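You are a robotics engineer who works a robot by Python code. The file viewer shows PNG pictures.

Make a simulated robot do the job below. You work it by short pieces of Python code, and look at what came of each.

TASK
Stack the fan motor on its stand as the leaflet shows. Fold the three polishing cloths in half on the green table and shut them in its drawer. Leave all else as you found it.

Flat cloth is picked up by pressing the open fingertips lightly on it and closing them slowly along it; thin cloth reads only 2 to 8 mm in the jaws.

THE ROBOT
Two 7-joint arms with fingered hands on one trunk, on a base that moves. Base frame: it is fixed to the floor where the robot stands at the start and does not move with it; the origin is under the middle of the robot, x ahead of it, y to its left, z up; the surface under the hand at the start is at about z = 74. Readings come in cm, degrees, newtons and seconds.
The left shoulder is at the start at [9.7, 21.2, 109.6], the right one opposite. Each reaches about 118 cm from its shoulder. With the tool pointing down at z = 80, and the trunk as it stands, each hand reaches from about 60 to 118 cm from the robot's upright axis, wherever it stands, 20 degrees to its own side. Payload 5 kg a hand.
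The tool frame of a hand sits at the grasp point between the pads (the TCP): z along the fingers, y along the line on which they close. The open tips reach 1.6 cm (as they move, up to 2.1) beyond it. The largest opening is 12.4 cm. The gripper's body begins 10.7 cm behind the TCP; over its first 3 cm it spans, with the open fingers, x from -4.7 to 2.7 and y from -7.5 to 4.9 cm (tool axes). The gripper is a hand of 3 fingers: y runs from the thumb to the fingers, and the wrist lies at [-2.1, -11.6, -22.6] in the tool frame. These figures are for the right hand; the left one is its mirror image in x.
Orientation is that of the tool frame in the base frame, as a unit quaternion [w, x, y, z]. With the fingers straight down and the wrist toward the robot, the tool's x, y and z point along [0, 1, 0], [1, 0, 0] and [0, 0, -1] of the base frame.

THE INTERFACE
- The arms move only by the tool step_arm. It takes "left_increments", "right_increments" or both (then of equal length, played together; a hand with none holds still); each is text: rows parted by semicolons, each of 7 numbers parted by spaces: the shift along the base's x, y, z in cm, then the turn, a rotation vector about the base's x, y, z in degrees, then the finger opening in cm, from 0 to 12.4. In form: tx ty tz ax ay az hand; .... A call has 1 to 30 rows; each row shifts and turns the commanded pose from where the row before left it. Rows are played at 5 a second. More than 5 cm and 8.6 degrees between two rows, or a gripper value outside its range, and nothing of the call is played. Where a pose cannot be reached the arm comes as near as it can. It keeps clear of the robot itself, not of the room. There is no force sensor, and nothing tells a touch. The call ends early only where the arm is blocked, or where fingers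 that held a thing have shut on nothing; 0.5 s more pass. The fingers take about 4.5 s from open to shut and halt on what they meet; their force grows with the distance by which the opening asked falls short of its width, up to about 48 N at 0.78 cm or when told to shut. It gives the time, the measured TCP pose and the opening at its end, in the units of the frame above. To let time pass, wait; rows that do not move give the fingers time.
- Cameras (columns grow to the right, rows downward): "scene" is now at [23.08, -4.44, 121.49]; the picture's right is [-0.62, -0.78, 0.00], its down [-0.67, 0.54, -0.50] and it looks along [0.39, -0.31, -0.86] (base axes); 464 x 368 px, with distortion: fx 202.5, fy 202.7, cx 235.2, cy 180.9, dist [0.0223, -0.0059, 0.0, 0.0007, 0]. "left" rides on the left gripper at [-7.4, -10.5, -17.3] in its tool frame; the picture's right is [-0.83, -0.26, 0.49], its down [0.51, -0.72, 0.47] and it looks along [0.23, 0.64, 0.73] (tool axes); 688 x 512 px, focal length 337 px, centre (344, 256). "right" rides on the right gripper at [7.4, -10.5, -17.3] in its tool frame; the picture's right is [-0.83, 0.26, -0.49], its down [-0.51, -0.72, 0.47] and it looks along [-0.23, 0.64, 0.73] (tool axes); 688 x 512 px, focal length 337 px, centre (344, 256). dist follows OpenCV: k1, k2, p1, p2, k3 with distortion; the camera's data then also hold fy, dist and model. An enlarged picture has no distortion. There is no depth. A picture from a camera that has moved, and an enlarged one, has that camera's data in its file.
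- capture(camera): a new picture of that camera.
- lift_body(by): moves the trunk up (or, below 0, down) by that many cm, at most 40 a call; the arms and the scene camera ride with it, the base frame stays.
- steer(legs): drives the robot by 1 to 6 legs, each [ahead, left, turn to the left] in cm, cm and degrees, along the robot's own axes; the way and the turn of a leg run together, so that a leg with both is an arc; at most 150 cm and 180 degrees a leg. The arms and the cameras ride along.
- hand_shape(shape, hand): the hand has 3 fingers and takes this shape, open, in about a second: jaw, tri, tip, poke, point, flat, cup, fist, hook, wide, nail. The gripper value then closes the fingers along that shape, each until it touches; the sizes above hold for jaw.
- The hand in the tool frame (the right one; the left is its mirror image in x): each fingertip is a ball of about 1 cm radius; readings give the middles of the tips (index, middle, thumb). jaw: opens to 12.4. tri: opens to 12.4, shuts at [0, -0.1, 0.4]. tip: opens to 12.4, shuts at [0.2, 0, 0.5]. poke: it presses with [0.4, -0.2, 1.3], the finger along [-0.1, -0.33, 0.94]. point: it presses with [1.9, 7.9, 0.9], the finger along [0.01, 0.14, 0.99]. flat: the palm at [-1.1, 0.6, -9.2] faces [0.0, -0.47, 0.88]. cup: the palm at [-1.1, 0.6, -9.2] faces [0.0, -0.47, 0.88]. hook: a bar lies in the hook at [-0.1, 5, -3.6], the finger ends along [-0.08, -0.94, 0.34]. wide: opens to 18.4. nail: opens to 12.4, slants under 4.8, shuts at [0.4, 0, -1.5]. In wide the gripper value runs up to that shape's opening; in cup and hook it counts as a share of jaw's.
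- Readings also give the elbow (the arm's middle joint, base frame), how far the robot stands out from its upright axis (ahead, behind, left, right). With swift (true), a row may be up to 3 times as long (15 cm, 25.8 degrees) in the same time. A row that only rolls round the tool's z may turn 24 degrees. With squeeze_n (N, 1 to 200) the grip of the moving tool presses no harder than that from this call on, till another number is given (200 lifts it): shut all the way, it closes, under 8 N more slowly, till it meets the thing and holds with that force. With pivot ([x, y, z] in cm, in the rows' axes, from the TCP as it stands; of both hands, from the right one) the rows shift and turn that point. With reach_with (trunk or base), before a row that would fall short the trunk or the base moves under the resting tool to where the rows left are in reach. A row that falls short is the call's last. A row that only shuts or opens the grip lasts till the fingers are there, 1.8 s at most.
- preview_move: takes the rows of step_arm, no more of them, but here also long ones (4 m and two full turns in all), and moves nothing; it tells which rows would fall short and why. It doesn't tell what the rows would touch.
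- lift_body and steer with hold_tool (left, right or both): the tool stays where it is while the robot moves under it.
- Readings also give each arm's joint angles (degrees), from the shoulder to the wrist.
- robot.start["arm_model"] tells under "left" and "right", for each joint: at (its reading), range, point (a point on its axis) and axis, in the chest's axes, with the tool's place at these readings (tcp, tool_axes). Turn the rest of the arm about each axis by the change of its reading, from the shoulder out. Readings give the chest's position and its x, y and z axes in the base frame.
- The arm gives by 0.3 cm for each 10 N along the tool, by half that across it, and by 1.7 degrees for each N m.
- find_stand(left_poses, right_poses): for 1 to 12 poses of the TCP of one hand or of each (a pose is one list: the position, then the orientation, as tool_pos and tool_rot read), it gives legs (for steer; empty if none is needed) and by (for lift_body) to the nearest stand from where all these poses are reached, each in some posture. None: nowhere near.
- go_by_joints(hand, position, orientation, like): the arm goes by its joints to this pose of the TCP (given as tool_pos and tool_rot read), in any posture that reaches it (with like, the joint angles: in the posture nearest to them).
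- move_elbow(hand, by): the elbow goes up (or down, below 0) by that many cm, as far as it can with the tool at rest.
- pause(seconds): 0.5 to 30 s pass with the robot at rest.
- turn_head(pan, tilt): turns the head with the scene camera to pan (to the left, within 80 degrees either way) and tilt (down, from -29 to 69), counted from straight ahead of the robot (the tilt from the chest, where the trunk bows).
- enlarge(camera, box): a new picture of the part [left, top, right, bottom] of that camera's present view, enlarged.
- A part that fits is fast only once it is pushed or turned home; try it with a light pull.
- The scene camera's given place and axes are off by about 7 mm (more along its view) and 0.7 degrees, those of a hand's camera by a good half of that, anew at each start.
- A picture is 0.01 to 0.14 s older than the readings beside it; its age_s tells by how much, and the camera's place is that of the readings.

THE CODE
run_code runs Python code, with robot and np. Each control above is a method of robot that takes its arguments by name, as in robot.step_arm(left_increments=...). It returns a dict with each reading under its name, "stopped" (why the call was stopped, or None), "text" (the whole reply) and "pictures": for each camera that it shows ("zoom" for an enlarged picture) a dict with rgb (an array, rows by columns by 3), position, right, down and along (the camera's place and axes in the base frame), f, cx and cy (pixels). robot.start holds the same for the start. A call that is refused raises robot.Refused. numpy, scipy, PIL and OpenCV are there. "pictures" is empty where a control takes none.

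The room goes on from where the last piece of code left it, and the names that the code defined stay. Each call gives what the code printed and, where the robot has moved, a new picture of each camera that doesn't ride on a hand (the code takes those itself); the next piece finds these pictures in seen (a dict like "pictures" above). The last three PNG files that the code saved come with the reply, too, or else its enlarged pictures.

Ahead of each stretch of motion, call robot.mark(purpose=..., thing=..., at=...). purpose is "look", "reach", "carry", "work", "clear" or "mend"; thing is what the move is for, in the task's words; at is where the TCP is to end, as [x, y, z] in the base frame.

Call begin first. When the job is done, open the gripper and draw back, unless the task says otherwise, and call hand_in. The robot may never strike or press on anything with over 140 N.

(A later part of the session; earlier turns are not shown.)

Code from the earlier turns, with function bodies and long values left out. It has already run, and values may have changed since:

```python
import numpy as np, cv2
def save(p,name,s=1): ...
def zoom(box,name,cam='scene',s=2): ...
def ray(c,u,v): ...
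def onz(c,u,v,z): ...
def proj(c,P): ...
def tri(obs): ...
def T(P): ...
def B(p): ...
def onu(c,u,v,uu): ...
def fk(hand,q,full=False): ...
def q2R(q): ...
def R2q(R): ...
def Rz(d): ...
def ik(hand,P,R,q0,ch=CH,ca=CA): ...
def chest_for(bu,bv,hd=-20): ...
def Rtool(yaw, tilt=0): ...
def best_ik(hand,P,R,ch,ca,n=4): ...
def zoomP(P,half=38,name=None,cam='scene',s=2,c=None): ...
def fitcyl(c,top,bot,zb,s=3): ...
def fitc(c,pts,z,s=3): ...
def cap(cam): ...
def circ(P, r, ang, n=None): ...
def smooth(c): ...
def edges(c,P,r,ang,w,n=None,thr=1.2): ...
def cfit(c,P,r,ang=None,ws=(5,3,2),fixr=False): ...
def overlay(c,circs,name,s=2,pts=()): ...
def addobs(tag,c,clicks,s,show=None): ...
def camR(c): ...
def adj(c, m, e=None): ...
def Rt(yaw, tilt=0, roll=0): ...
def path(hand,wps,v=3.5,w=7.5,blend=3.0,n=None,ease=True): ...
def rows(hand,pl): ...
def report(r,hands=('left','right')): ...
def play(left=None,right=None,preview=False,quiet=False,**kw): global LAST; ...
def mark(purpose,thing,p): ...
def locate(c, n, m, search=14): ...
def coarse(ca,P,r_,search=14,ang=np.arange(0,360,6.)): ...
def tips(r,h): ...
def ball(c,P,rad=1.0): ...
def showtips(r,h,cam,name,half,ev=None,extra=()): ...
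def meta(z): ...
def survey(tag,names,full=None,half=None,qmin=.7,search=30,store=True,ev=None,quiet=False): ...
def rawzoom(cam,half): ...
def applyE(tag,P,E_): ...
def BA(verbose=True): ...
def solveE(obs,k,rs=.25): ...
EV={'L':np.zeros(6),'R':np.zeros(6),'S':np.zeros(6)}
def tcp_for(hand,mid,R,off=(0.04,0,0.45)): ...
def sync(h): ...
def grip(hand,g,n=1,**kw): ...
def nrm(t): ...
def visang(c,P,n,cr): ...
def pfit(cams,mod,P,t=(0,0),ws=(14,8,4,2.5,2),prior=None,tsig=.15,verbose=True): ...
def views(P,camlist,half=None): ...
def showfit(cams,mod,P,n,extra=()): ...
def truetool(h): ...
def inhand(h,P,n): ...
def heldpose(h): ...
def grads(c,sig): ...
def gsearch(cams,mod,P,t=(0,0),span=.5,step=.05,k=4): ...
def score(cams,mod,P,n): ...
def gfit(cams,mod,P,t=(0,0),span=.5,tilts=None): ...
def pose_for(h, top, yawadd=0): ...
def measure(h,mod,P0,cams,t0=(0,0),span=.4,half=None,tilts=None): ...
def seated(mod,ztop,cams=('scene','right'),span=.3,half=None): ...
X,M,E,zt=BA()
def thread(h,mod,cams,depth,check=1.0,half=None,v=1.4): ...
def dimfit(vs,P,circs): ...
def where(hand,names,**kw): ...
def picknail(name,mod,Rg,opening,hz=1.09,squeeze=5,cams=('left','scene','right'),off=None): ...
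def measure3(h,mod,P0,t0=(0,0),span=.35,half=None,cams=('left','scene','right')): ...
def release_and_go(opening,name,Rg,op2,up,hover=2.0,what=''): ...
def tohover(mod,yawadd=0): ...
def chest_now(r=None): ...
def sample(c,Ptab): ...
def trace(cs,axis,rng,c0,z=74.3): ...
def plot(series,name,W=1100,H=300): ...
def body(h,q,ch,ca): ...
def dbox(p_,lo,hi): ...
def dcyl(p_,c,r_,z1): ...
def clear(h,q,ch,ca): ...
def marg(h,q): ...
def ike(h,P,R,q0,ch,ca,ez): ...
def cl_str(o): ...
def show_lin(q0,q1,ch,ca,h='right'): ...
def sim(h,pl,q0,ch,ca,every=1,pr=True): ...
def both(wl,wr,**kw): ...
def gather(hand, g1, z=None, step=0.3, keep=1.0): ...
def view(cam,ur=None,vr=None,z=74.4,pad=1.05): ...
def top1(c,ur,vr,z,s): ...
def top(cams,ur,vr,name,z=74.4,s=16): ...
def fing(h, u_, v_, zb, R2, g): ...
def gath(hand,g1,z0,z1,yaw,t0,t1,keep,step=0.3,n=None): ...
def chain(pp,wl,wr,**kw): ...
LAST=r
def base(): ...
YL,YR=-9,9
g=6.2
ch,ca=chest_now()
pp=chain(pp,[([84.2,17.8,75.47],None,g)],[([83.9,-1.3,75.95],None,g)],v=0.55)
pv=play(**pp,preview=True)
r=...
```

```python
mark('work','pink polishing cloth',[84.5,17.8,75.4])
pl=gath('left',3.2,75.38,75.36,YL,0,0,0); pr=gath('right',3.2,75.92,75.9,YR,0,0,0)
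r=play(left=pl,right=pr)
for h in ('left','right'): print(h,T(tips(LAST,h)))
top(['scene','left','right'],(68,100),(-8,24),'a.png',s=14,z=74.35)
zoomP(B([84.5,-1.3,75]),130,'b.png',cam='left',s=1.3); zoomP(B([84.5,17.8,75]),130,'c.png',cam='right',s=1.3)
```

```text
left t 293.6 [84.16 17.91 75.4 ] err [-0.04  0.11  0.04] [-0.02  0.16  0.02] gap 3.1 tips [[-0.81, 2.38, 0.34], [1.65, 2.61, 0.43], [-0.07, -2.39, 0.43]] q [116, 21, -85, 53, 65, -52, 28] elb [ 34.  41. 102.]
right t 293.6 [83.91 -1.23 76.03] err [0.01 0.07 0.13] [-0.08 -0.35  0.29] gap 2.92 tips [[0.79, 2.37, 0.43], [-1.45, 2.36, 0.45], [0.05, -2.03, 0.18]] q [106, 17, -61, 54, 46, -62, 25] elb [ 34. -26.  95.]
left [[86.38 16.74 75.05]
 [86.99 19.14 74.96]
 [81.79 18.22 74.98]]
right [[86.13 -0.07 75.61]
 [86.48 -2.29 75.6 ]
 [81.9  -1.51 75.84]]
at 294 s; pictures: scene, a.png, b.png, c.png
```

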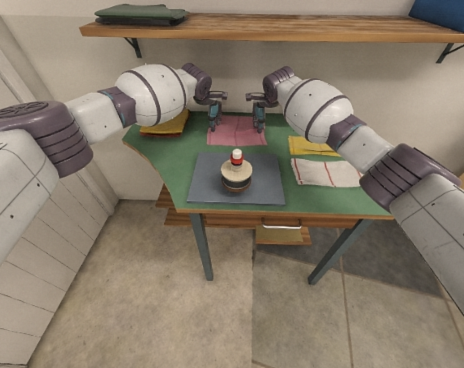

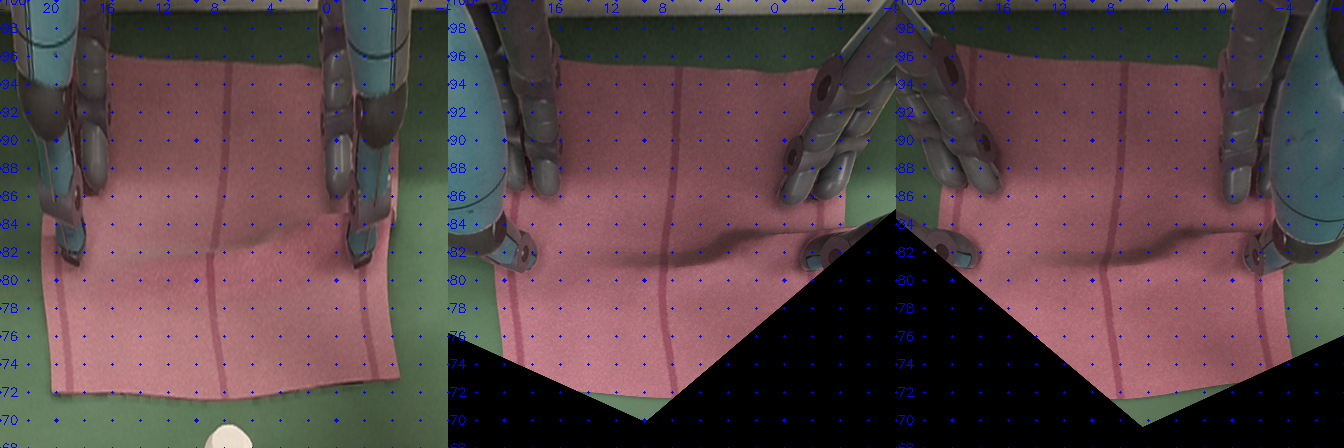

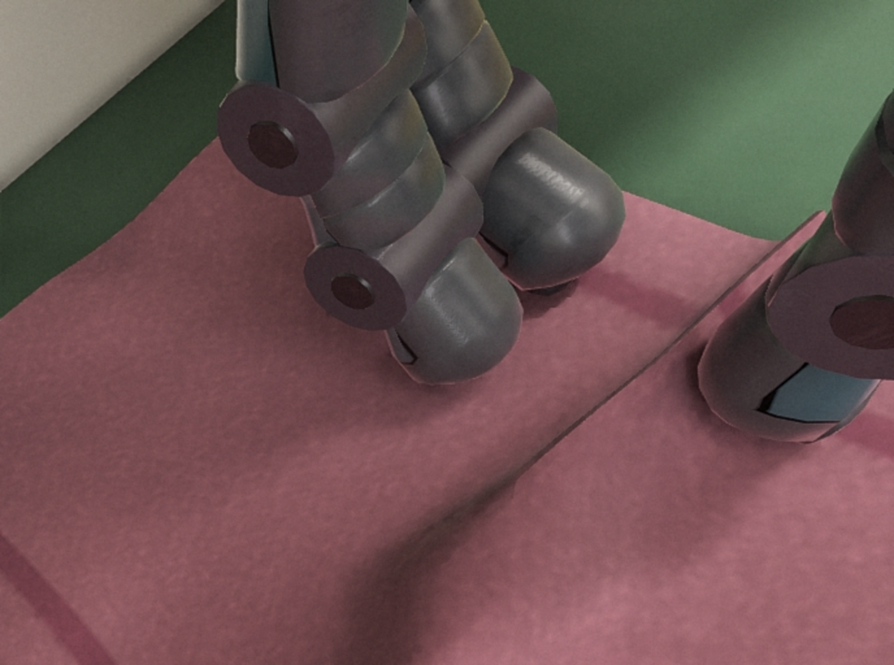

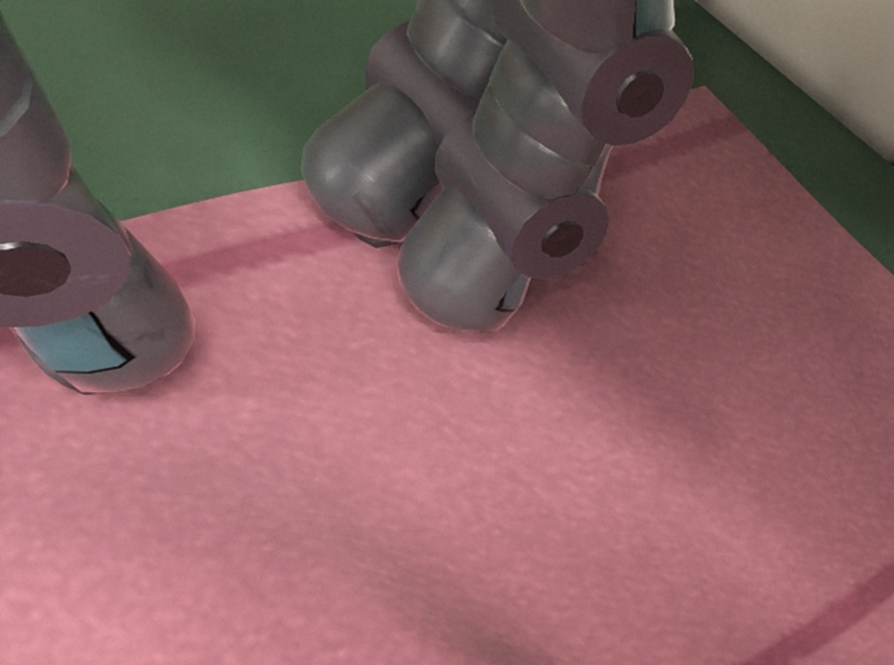

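```python
mark('mend','pink polishing cloth',[84.2,17.8,75.2])
P_=[84.2,17.7,0]
pl=[(B([84.2,17.7,z_]),Rt(YL),g_) for z_,g_ in ((75.7,3.6),(75.9,4.2),(75.9,4.8),(75.9,5.4),(75.9,6.0),(75.9,6.6),(75.8,6.8),(75.5,6.8),(75.25,6.8),(75.2,6.8))]
r=play(left=pl)
print(T(tips(LAST,'left')))
zoomP(B([84.5,17.8,75]),130,'c.png',cam='right',s=1.3)
```

```text
left t 297.0 [84.15 17.82 75.41] err [-0.05  0.12  0.21] [ 0.09 -0.07  0.02] gap 6.73 tips [[-0.75, 4.46, 0.48], [1.59, 4.46, 0.54], [0.02, -4.5, 0.27]] q [116, 21, -85, 53, 65, -52, 28] elb [ 34.  41. 102.]
[[88.44 16.38 74.93]
 [88.81 18.69 74.88]
 [79.71 18.54 75.14]]
at 297 s; pictures: scene, c.png
```

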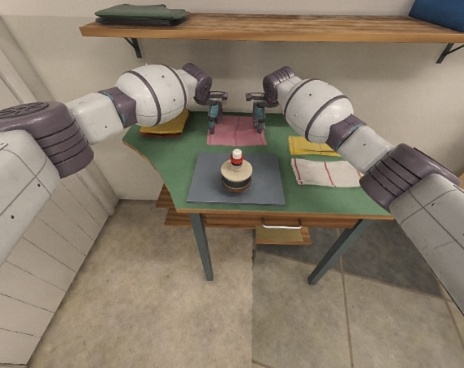

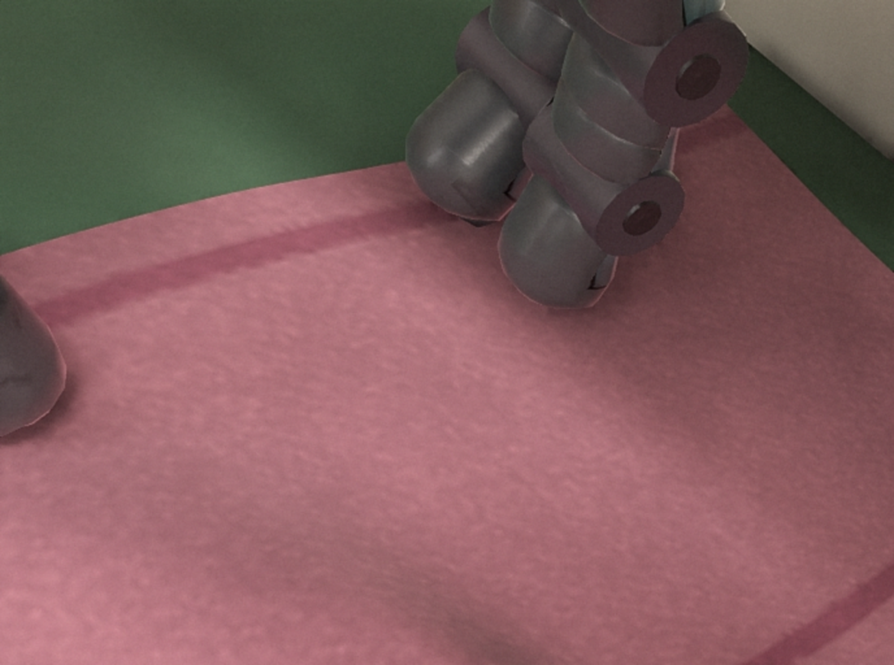

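```python
mark('work','pink polishing cloth',[84.2,17.8,75.3])
pl=gath('left',3.2,75.24,75.2,YL,0,0,0)
r=play(left=pl)
print(T(tips(LAST,'left')))
top(['scene','left','right'],(68,100),(-8,24),'a.png',s=14,z=74.35)
zoomP(B([84.5,17.8,75]),130,'c.png',cam='right',s=1.3)
```

```text
left t 299.9 [84.13 17.79 75.38] err [-0.07  0.09  0.18] [ 0.07  0.09 -0.07] gap 2.77 tips [[-0.88, 2.03, 0.39], [1.63, 2.51, 0.32], [-0.06, -2.14, 0.33]] q [116, 21, -85, 53, 65, -52, 28] elb [ 34.  41. 102.]
[[86.   16.6  74.99]
 [86.87 19.   75.06]
 [82.01 18.07 75.05]]
at 300 s; pictures: scene, a.png, c.png
```

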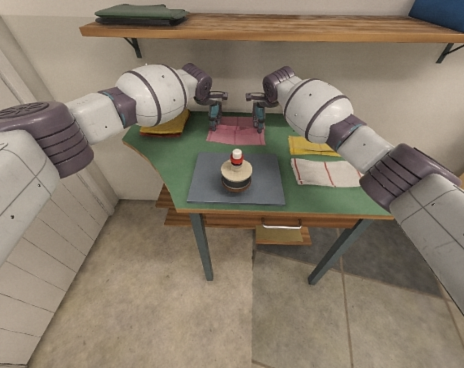

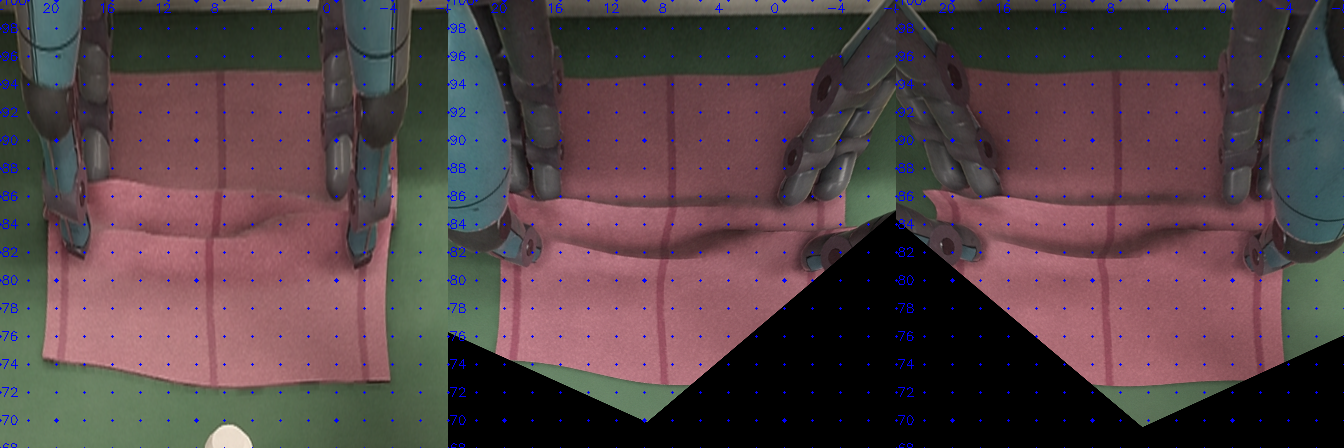

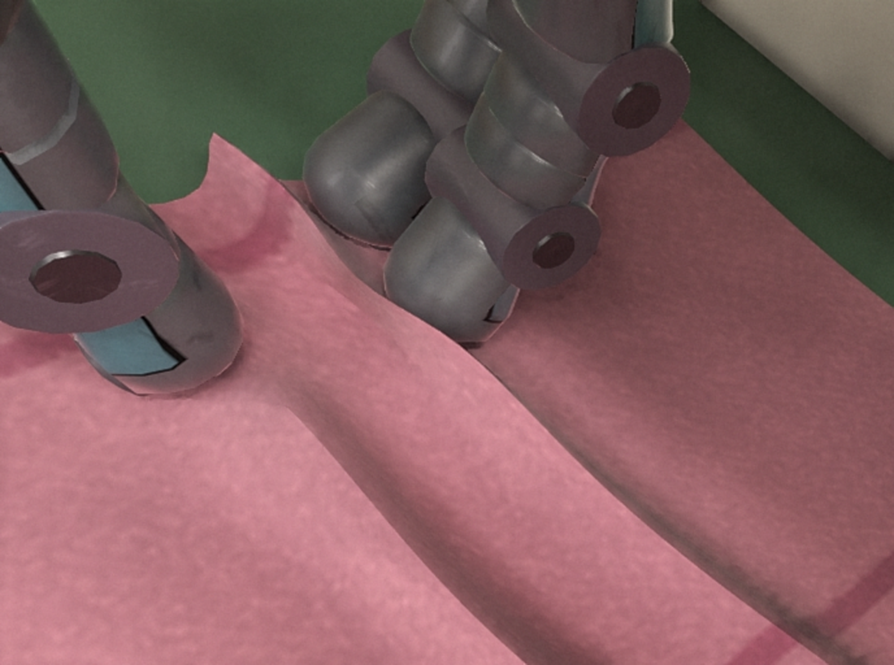

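```python
pl=gath('left',0,75.28,75.32,YL,0,0,-0.3); pr=gath('right',0,75.88,75.88,YR,0,0,-0.05)
r=play(left=pl,right=pr,quiet=True)
r=play(left=[pl[-1]]*2,right=[pr[-1]]*2,squeeze_n=20)
for h in ('left','right'): print(h,T(tips(LAST,h)))
top(['scene','left','right'],(68,100),(-8,24),'a.png',s=14,z=74.35)
zoomP(B([84.5,-1.3,75]),130,'b.png',cam='left',s=1.3); zoomP(B([84.5,17.8,75]),130,'c.png',cam='right',s=1.3)
```

```text
left t 304.6 [84.64 17.72 75.52] err [-0.03  0.09  0.2 ] [ 0.07  0.09 -0.07] gap 0.68 tips [[-0.98, 1.1, 0.45], [1.58, 1.19, 0.25], [-0.07, -0.46, 0.06]] q [116, 20, -84, 51, 65, -52, 27] elb [ 34.  41. 102.]
right t 304.6 [83.95 -1.24 75.94] err [-0.03  0.04  0.06] [-0.22 -0.14  0.29] gap 0.25 tips [[0.91, 0.9, 0.42], [-1.5, 0.78, 0.31], [0.0, -0.28, 0.14]] q [106, 16, -61, 54, 46, -62, 25] elb [ 34. -25.  95.]
left [[85.58 16.58 75.07]
 [86.07 19.09 75.27]
 [84.18 17.72 75.46]]
right [[84.69 -0.2  75.52]
 [84.96 -2.6  75.64]
 [83.67 -1.29 75.8 ]]
at 305 s; pictures: scene, a.png, b.png, c.png
```

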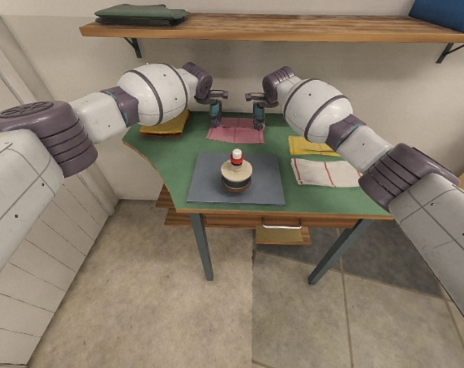

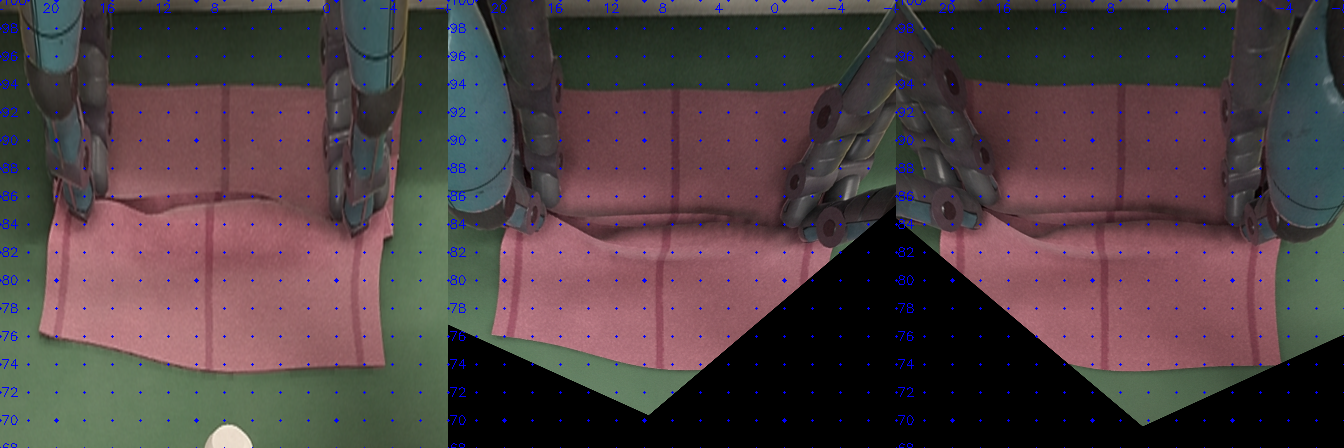

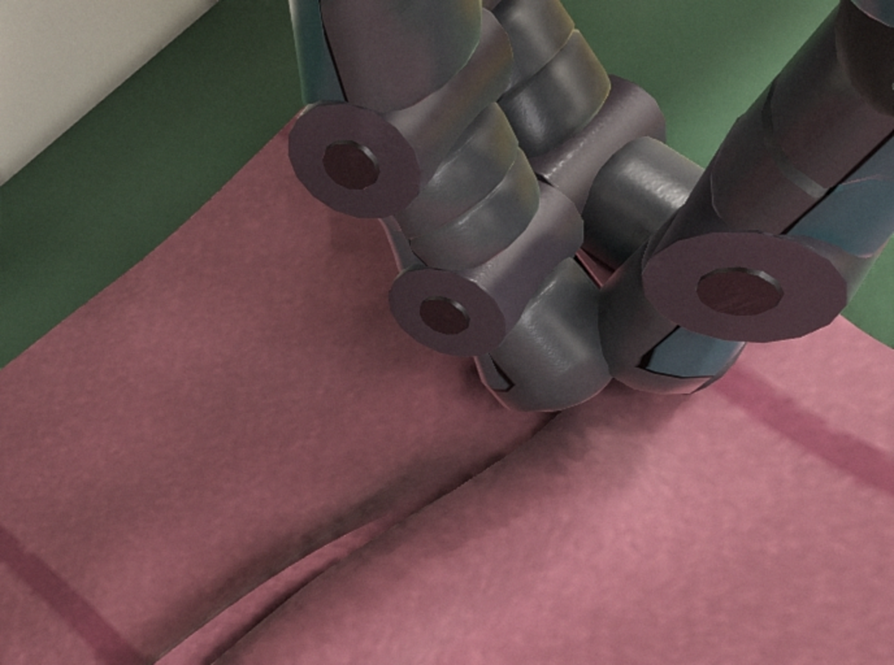

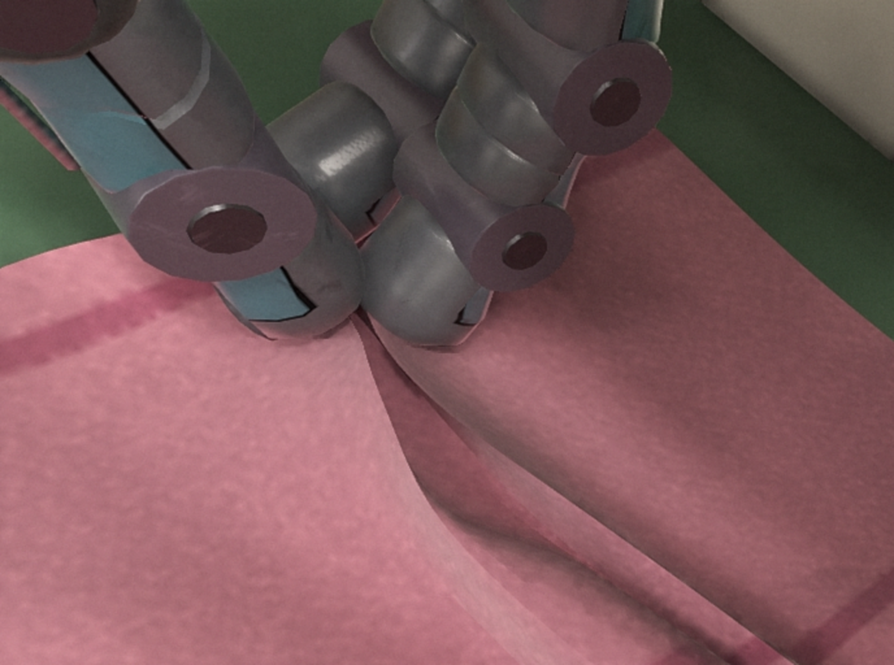

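```python
mark('work','pink polishing cloth',[84,17.7,87.6])
pl=[(B([84.65,17.65,z_]),Rt(YL,t_),0) for z_,t_ in ((75.6,0),(76.0,0.5),(76.6,1.5),(77.2,2.5))]
pr=[(B([84.0,-1.3,z_]),Rt(YR,t_),0) for z_,t_ in ((76.15,0),(76.55,0.5),(77.15,1.5),(77.7,2.5))]
r=play(left=pl,right=pr)
zoomP(B([84.5,-1.3,76.5]),130,'b.png',cam='left',s=1.3); zoomP(B([84.5,-1.3,76.5]),130,'c.png',cam='right',s=1.3)
top(['scene','left','right'],(68,100),(-8,24),'a.png',s=14,z=74.35)
```

```text
left t 305.8 [84.57 17.71 77.28] err [-0.08  0.06  0.08] [ 0.3   0.02 -0.07] gap 0.32 tips [[-0.97, 0.72, 0.41], [1.62, 0.95, 0.32], [0.07, -0.34, 0.09]] q [116, 22, -84, 55, 63, -51, 30] elb [ 33.  42. 102.]
right t 305.8 [83.95 -1.28 77.73] err [-0.05  0.02  0.03] [-0.1   0.03  0.2 ] gap 0.04 tips [[0.91, 0.75, 0.46], [-1.6, 0.53, 0.24], [-0.04, -0.27, 0.08]] q [106, 18, -62, 57, 45, -62, 27] elb [ 33. -27.  96.]
at 306 s; pictures: scene, b.png, c.png, a.png
```

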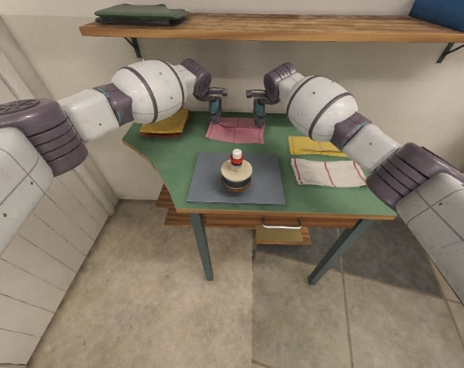

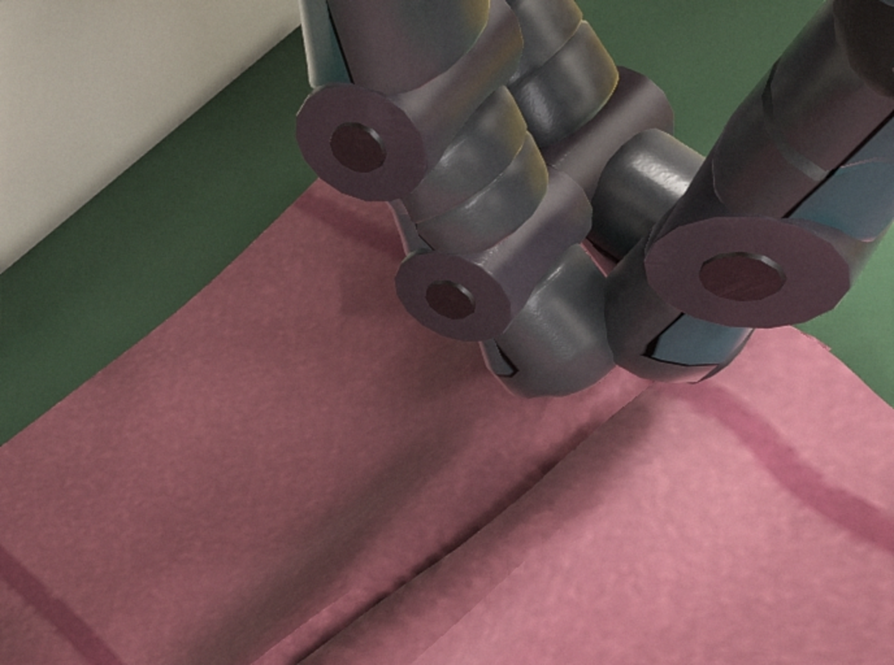

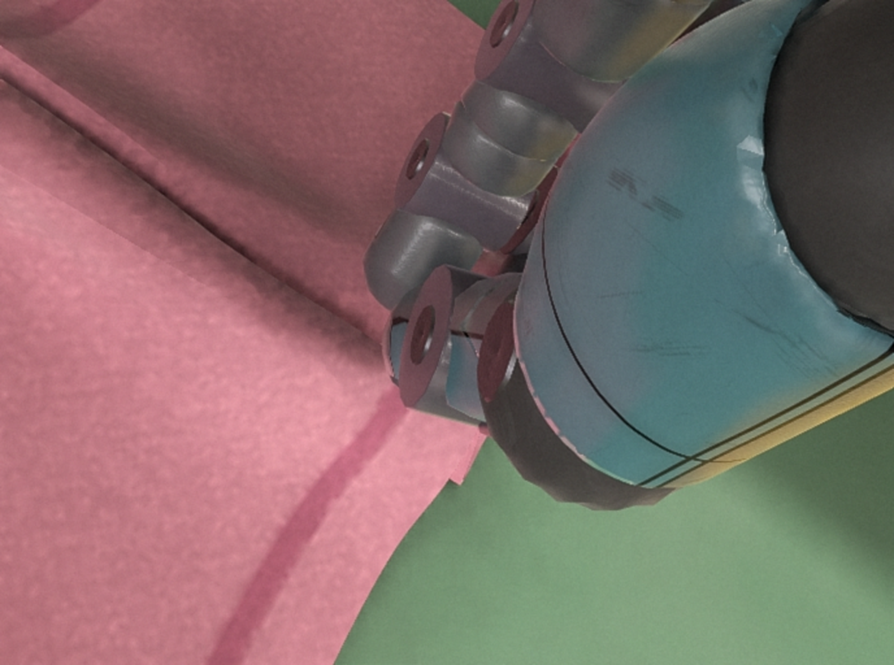

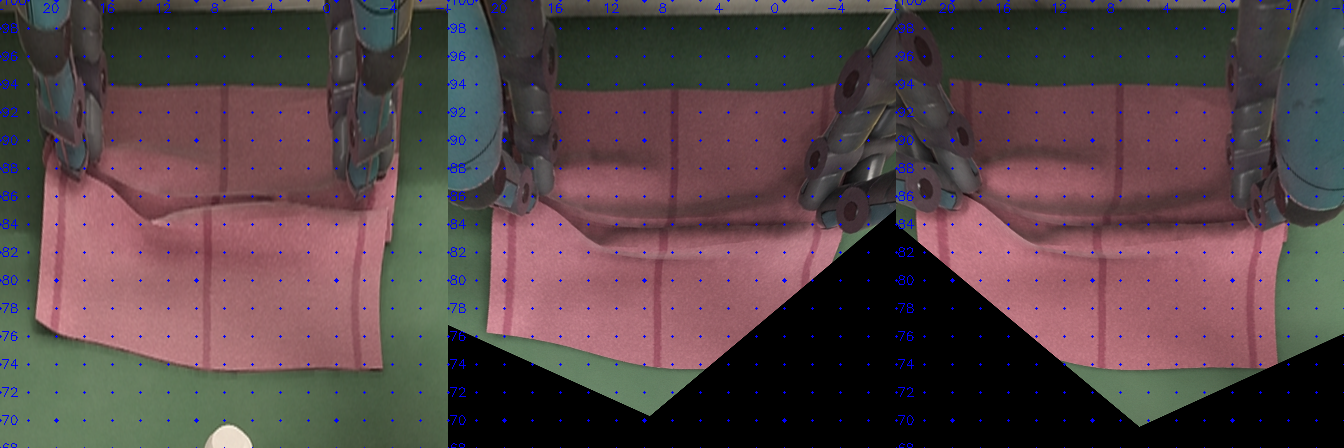

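```python
mark('mend','pink polishing cloth',[84,-1.1,75.9])
pr=[(B([83.9,-1.1,z_]),Rt(YR,t_),g_) for z_,t_,g_ in ((77.4,2,0.6),(77.0,1,1.2),(76.6,0,1.8),(76.2,0,1.8),(75.95,0,1.8))]
pr+=[(B([83.9,-1.1,75.9]),Rt(YR,0),g_) for g_ in np.arange(2.2,7.5,0.4)]
r=play(right=pr,squeeze_n=6)
print(T(tips(LAST,'right')))
zoomP(B([84.5,-1.3,76]),130,'b.png',cam='left',s=1.3)
top(['scene','left','right'],(68,100),(-8,24),'a.png',s=14,z=74.35)
```

```text
right t 310.6 [83.83 -1.01 76.  ] err [-0.07  0.09  0.1 ] [ 0.3  -0.17 -0.28] gap 7.42 tips [[0.76, 4.54, 0.48], [-1.58, 5.03, 0.31], [0.03, -4.8, 0.21]] q [106, 17, -61, 54, 46, -62, 26] elb [ 34. -26.  95.]
[[88.2   0.43 75.54]
 [89.04 -1.81 75.7 ]
 [79.08 -1.71 75.77]]
at 311 s; pictures: scene, b.png, a.png
```

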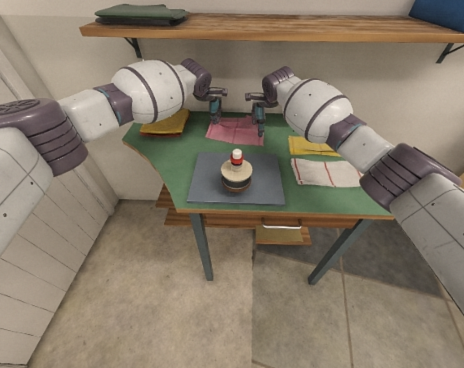

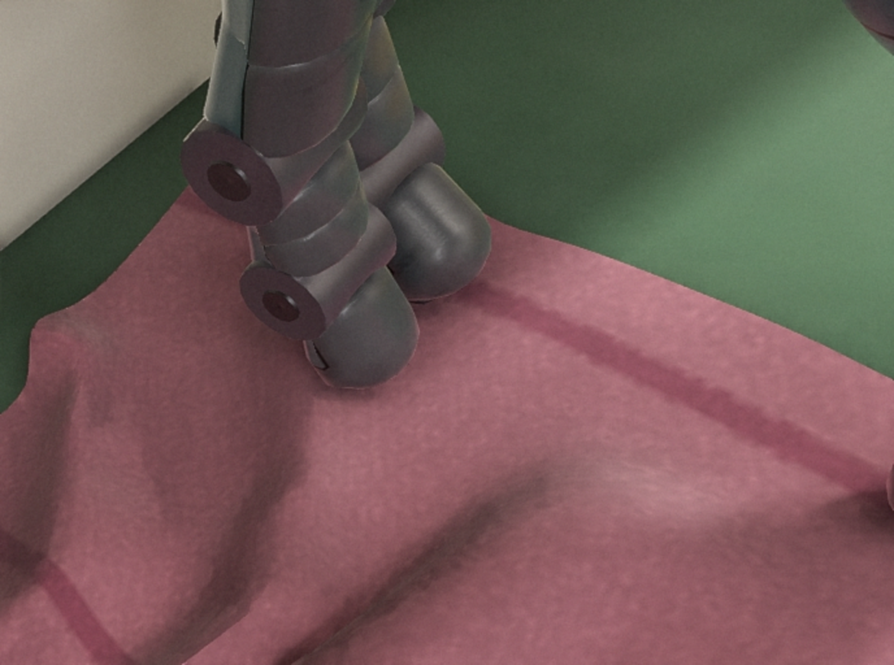

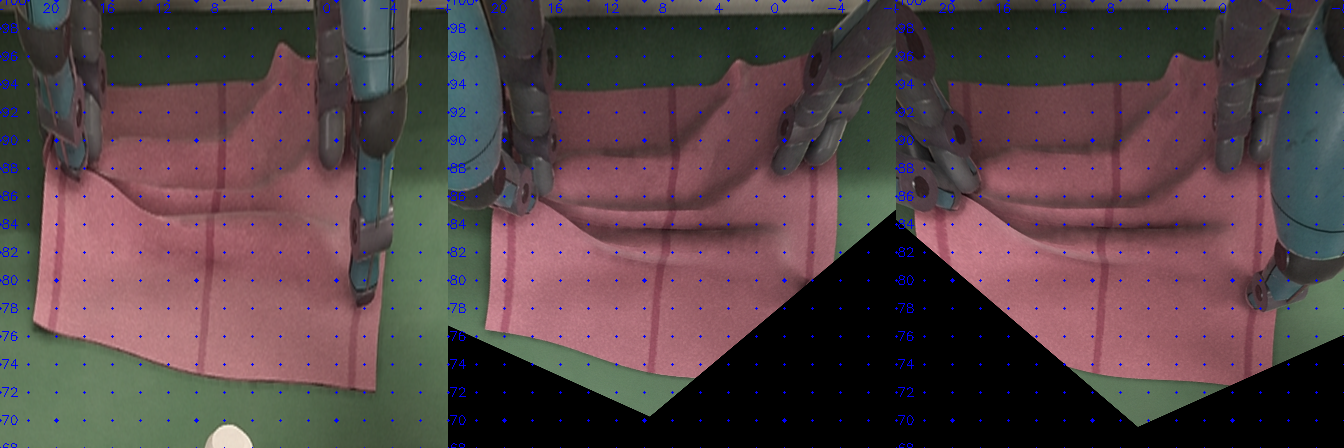

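```python
mark('work','pink polishing cloth',[84.3,-1.0,75.9])
pr=gath('right',2.9,75.84,75.8,YR,0,0,-0.1)
r=play(right=pr)
print(T(tips(LAST,'right')))
zoomP(B([84.5,-1.3,76]),130,'b.png',cam='left',s=1.3)
top(['scene','left','right'],(68,100),(-8,24),'a.png',s=14,z=74.35)
```

```text
right t 314.9 [84.01 -1.   75.99] err [-0.11  0.07  0.19] [ 0.39 -0.23 -0.2 ] gap 2.95 tips [[0.76, 2.3, 0.5], [-1.58, 2.71, 0.4], [0.13, -1.92, 0.28]] q [106, 16, -61, 54, 46, -62, 26] elb [ 34. -25.  95.]
[[86.17  0.11 75.51]
 [86.93 -2.14 75.59]
 [82.09 -1.16 75.7 ]]
at 315 s; pictures: scene, b.png, a.png
```

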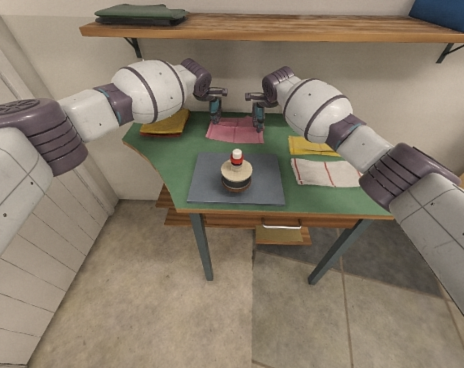

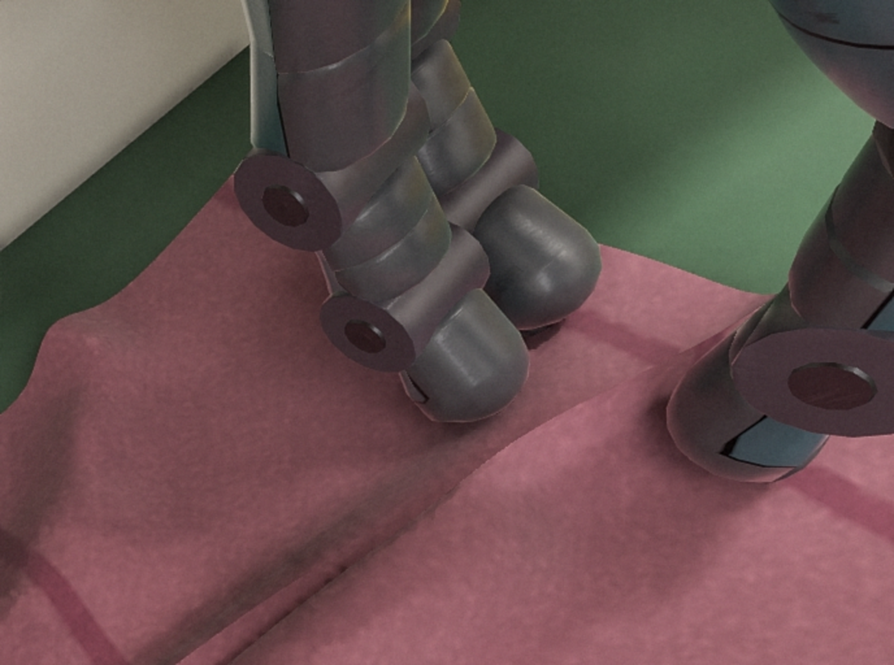

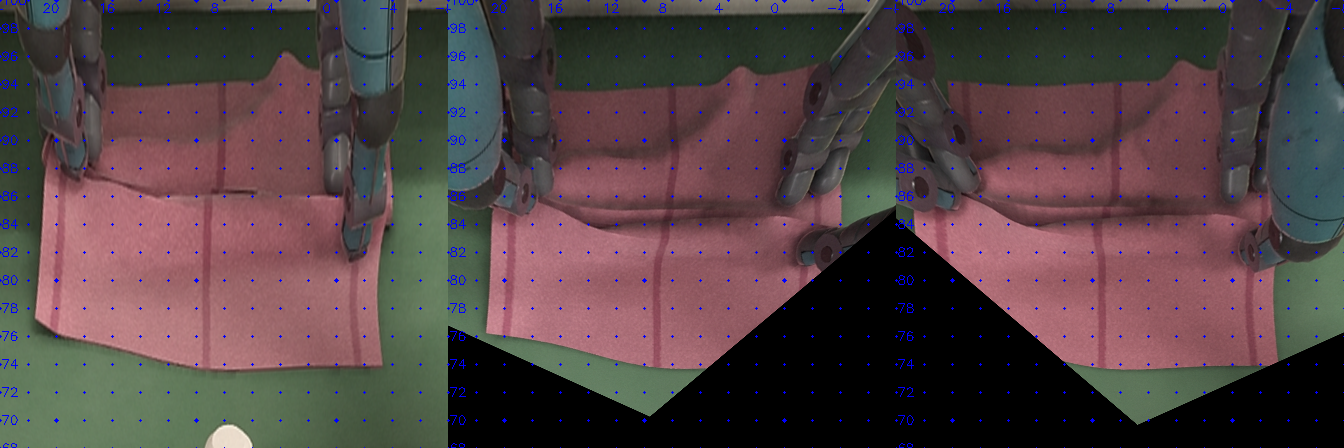

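```python
za=adj(zoomP(B([84.3,-0.5,75.3]),75,'a.png',cam='left',s=1.4),M['L'],EV['L'])
zb=adj(zoomP(B([84.3,0.5,75.3]),85,'b.png',cam='right',s=1.4),M['R'],EV['R'])
zc=adj(zoomP(B([84.3,0,75.3]),14,'c.png',cam='scene',s=2),M['S'])
```

```text
at 315 s; pictures: a.png, b.png, c.png
```

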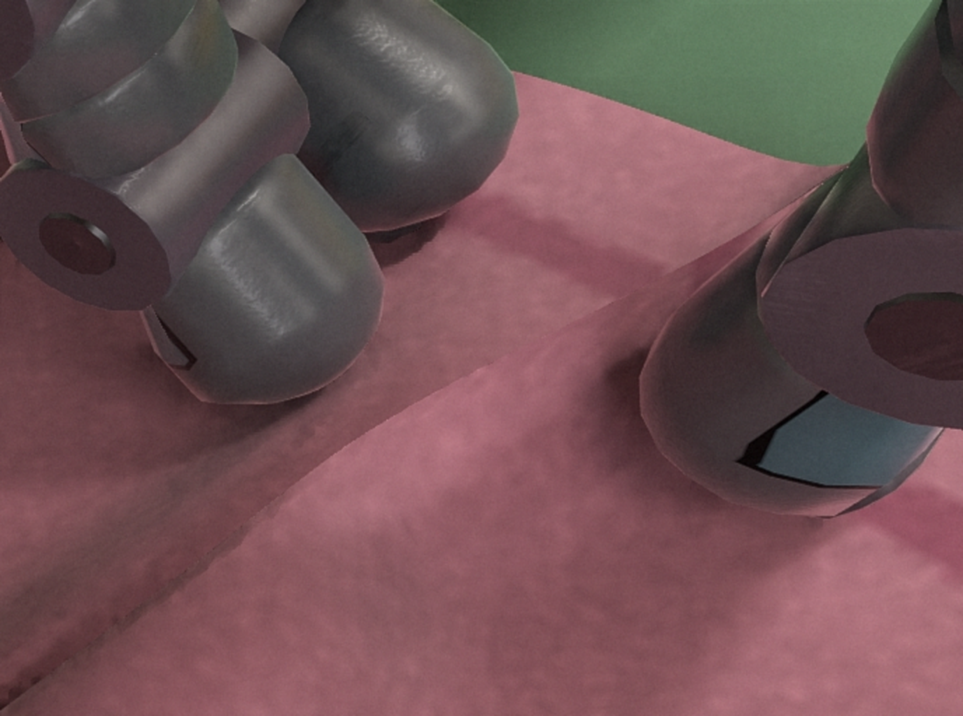

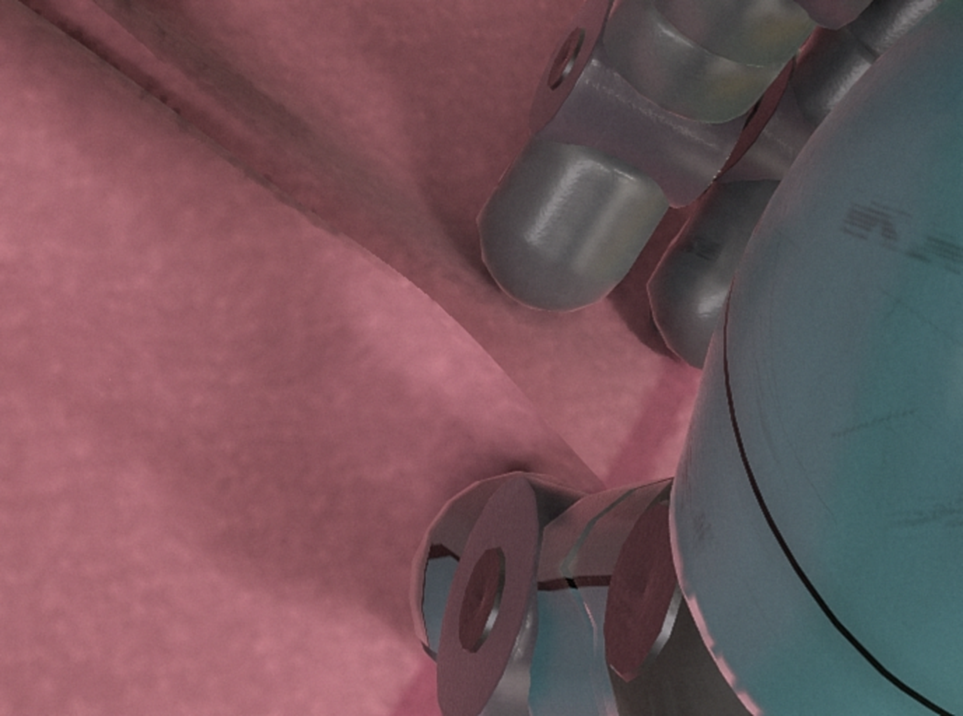

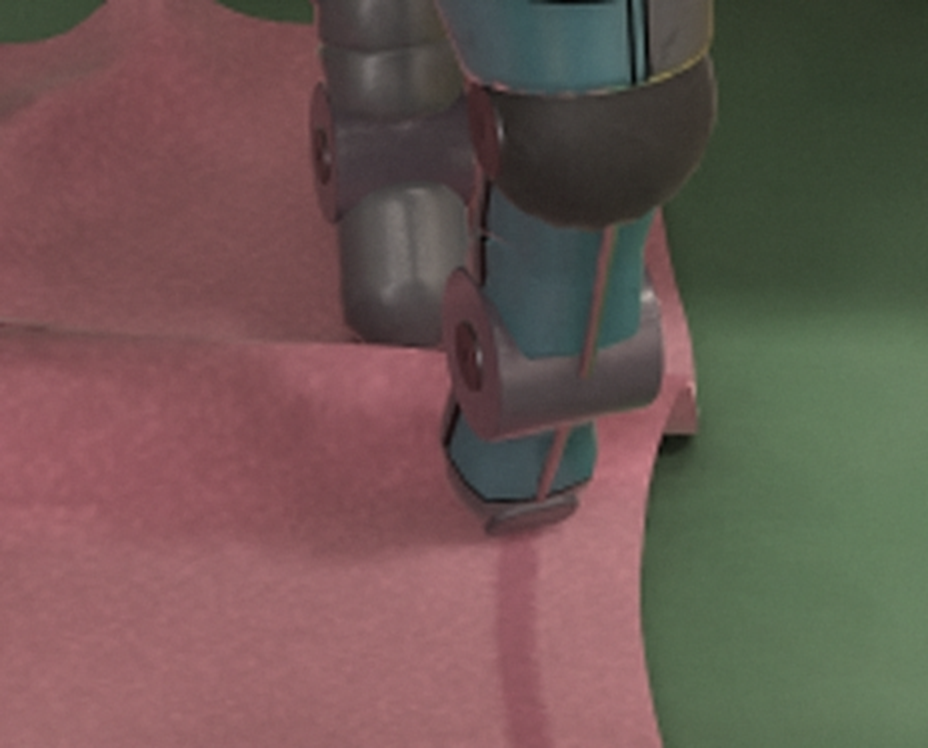

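```python
pr=gath('right',0,75.88,75.88,YR,0,0,0.9)
r=play(right=pr)
print(T(tips(LAST,'right')))
zoomP(B([83.5,-1.0,76]),100,'b.png',cam='left',s=1.3); zoomP(B([83.5,0,75.5]),100,'c.png',cam='right',s=1.3)
top(['scene','left','right'],(68,100),(-8,24),'a.png',s=14,z=74.35)
```

```text
right t 317.4 [82.77 -1.25 75.99] err [-0.07  0.02  0.11] [ 0.3  -0.17 -0.2 ] gap 1.19 tips [[0.72, 1.22, 0.44], [-1.63, 1.86, 0.46], [0.12, -1.14, 0.15]] q [105, 18, -61, 58, 45, -63, 28] elb [ 33. -27.  95.]
[[83.86 -0.35 75.56]
 [84.86 -2.57 75.53]
 [81.62 -1.3  75.84]]
at 317 s; pictures: scene, b.png, c.png, a.png
```

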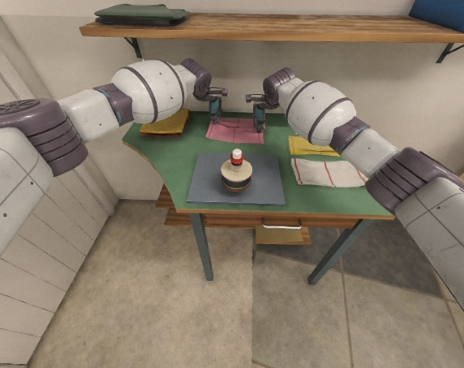

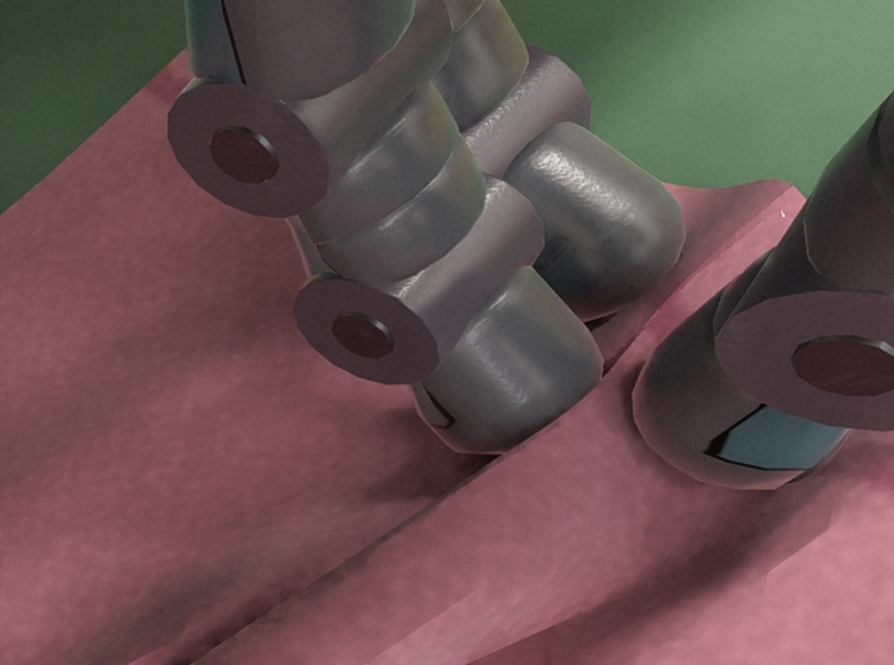

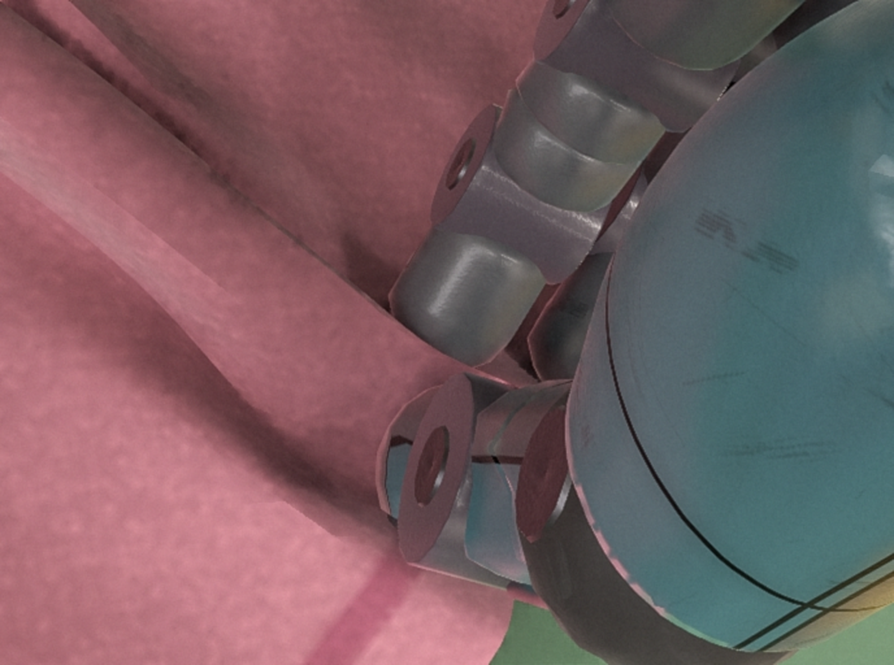

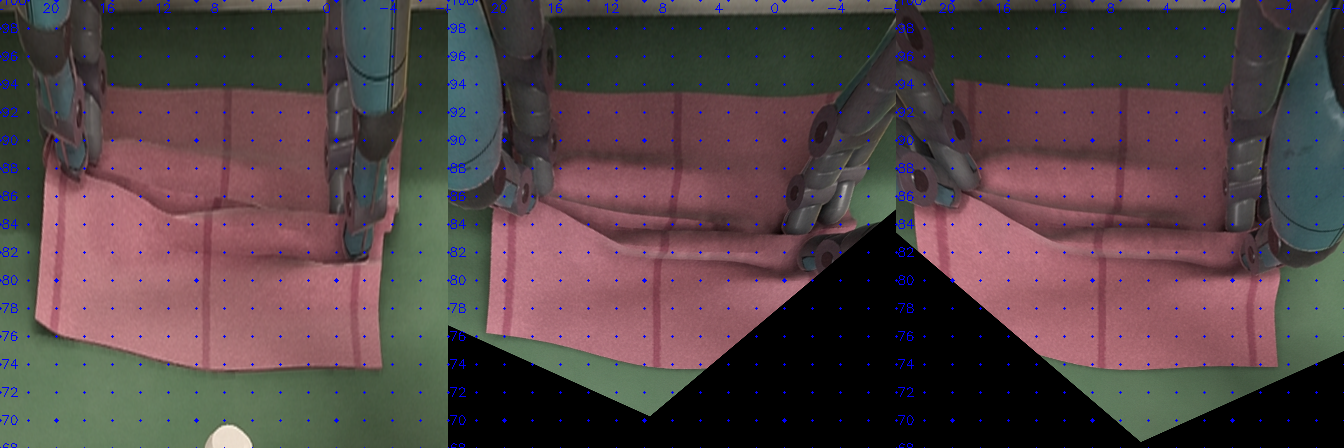

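```python
r=grip('right',0,2,squeeze_n=20)
mark('work','pink polishing cloth',[84,17.7,87.6])
pl=[(B([84.65,17.65,z_]),Rt(YL,t_),0) for z_,t_ in ((77.2,2.5),(77.3,2.8),(77.6,3.3),(78,4),(78.5,5))]
pr=[(B([u_,-1.3,z_]),Rt(YR,t_),0) for u_,z_,t_ in ((82.85,76.2,0),(82.9,76.7,1),(83.1,77.4,2.2),(83.3,78.2,3.6),(83.6,79,5))]
r=play(left=pl,right=pr)
zoomP(B([83.5,-1.0,78]),130,'b.png',cam='left',s=1.3)
top(['scene','left','right'],(68,100),(-8,24),'a.png',s=14,z=74.35)
```

```text
right t 318.3 [82.71 -1.21 76.04] err [-0.12  0.06  0.16] [ 0.35 -0.08 -0.2 ] gap 0.72 tips [[0.93, 0.95, 0.35], [-1.56, 1.38, 0.32], [0.1, -0.86, 0.16]] q [105, 18, -61, 58, 45, -63, 28] elb [ 33. -27.  95.]
left t 319.8 [84.64 17.74 78.55] err [-0.01  0.09  0.05] [-0.22  0.12 -0.03] gap 0.22 tips [[-0.97, 0.72, 0.41], [1.62, 0.95, 0.32], [0.07, -0.34, 0.09]] q [116, 24, -84, 58, 60, -50, 33] elb [ 33.  43. 102.]
right t 319.8 [83.52 -1.26 79.03] err [-0.08  0.04  0.03] [-0.03  0.11 -0.05] gap 0.72 tips [[0.93, 0.95, 0.35], [-1.55, 1.36, 0.26], [0.1, -0.86, 0.16]] q [106, 20, -62, 62, 43, -61, 30] elb [ 33. -28.  95.]
at 320 s; pictures: scene, b.png, a.png
```

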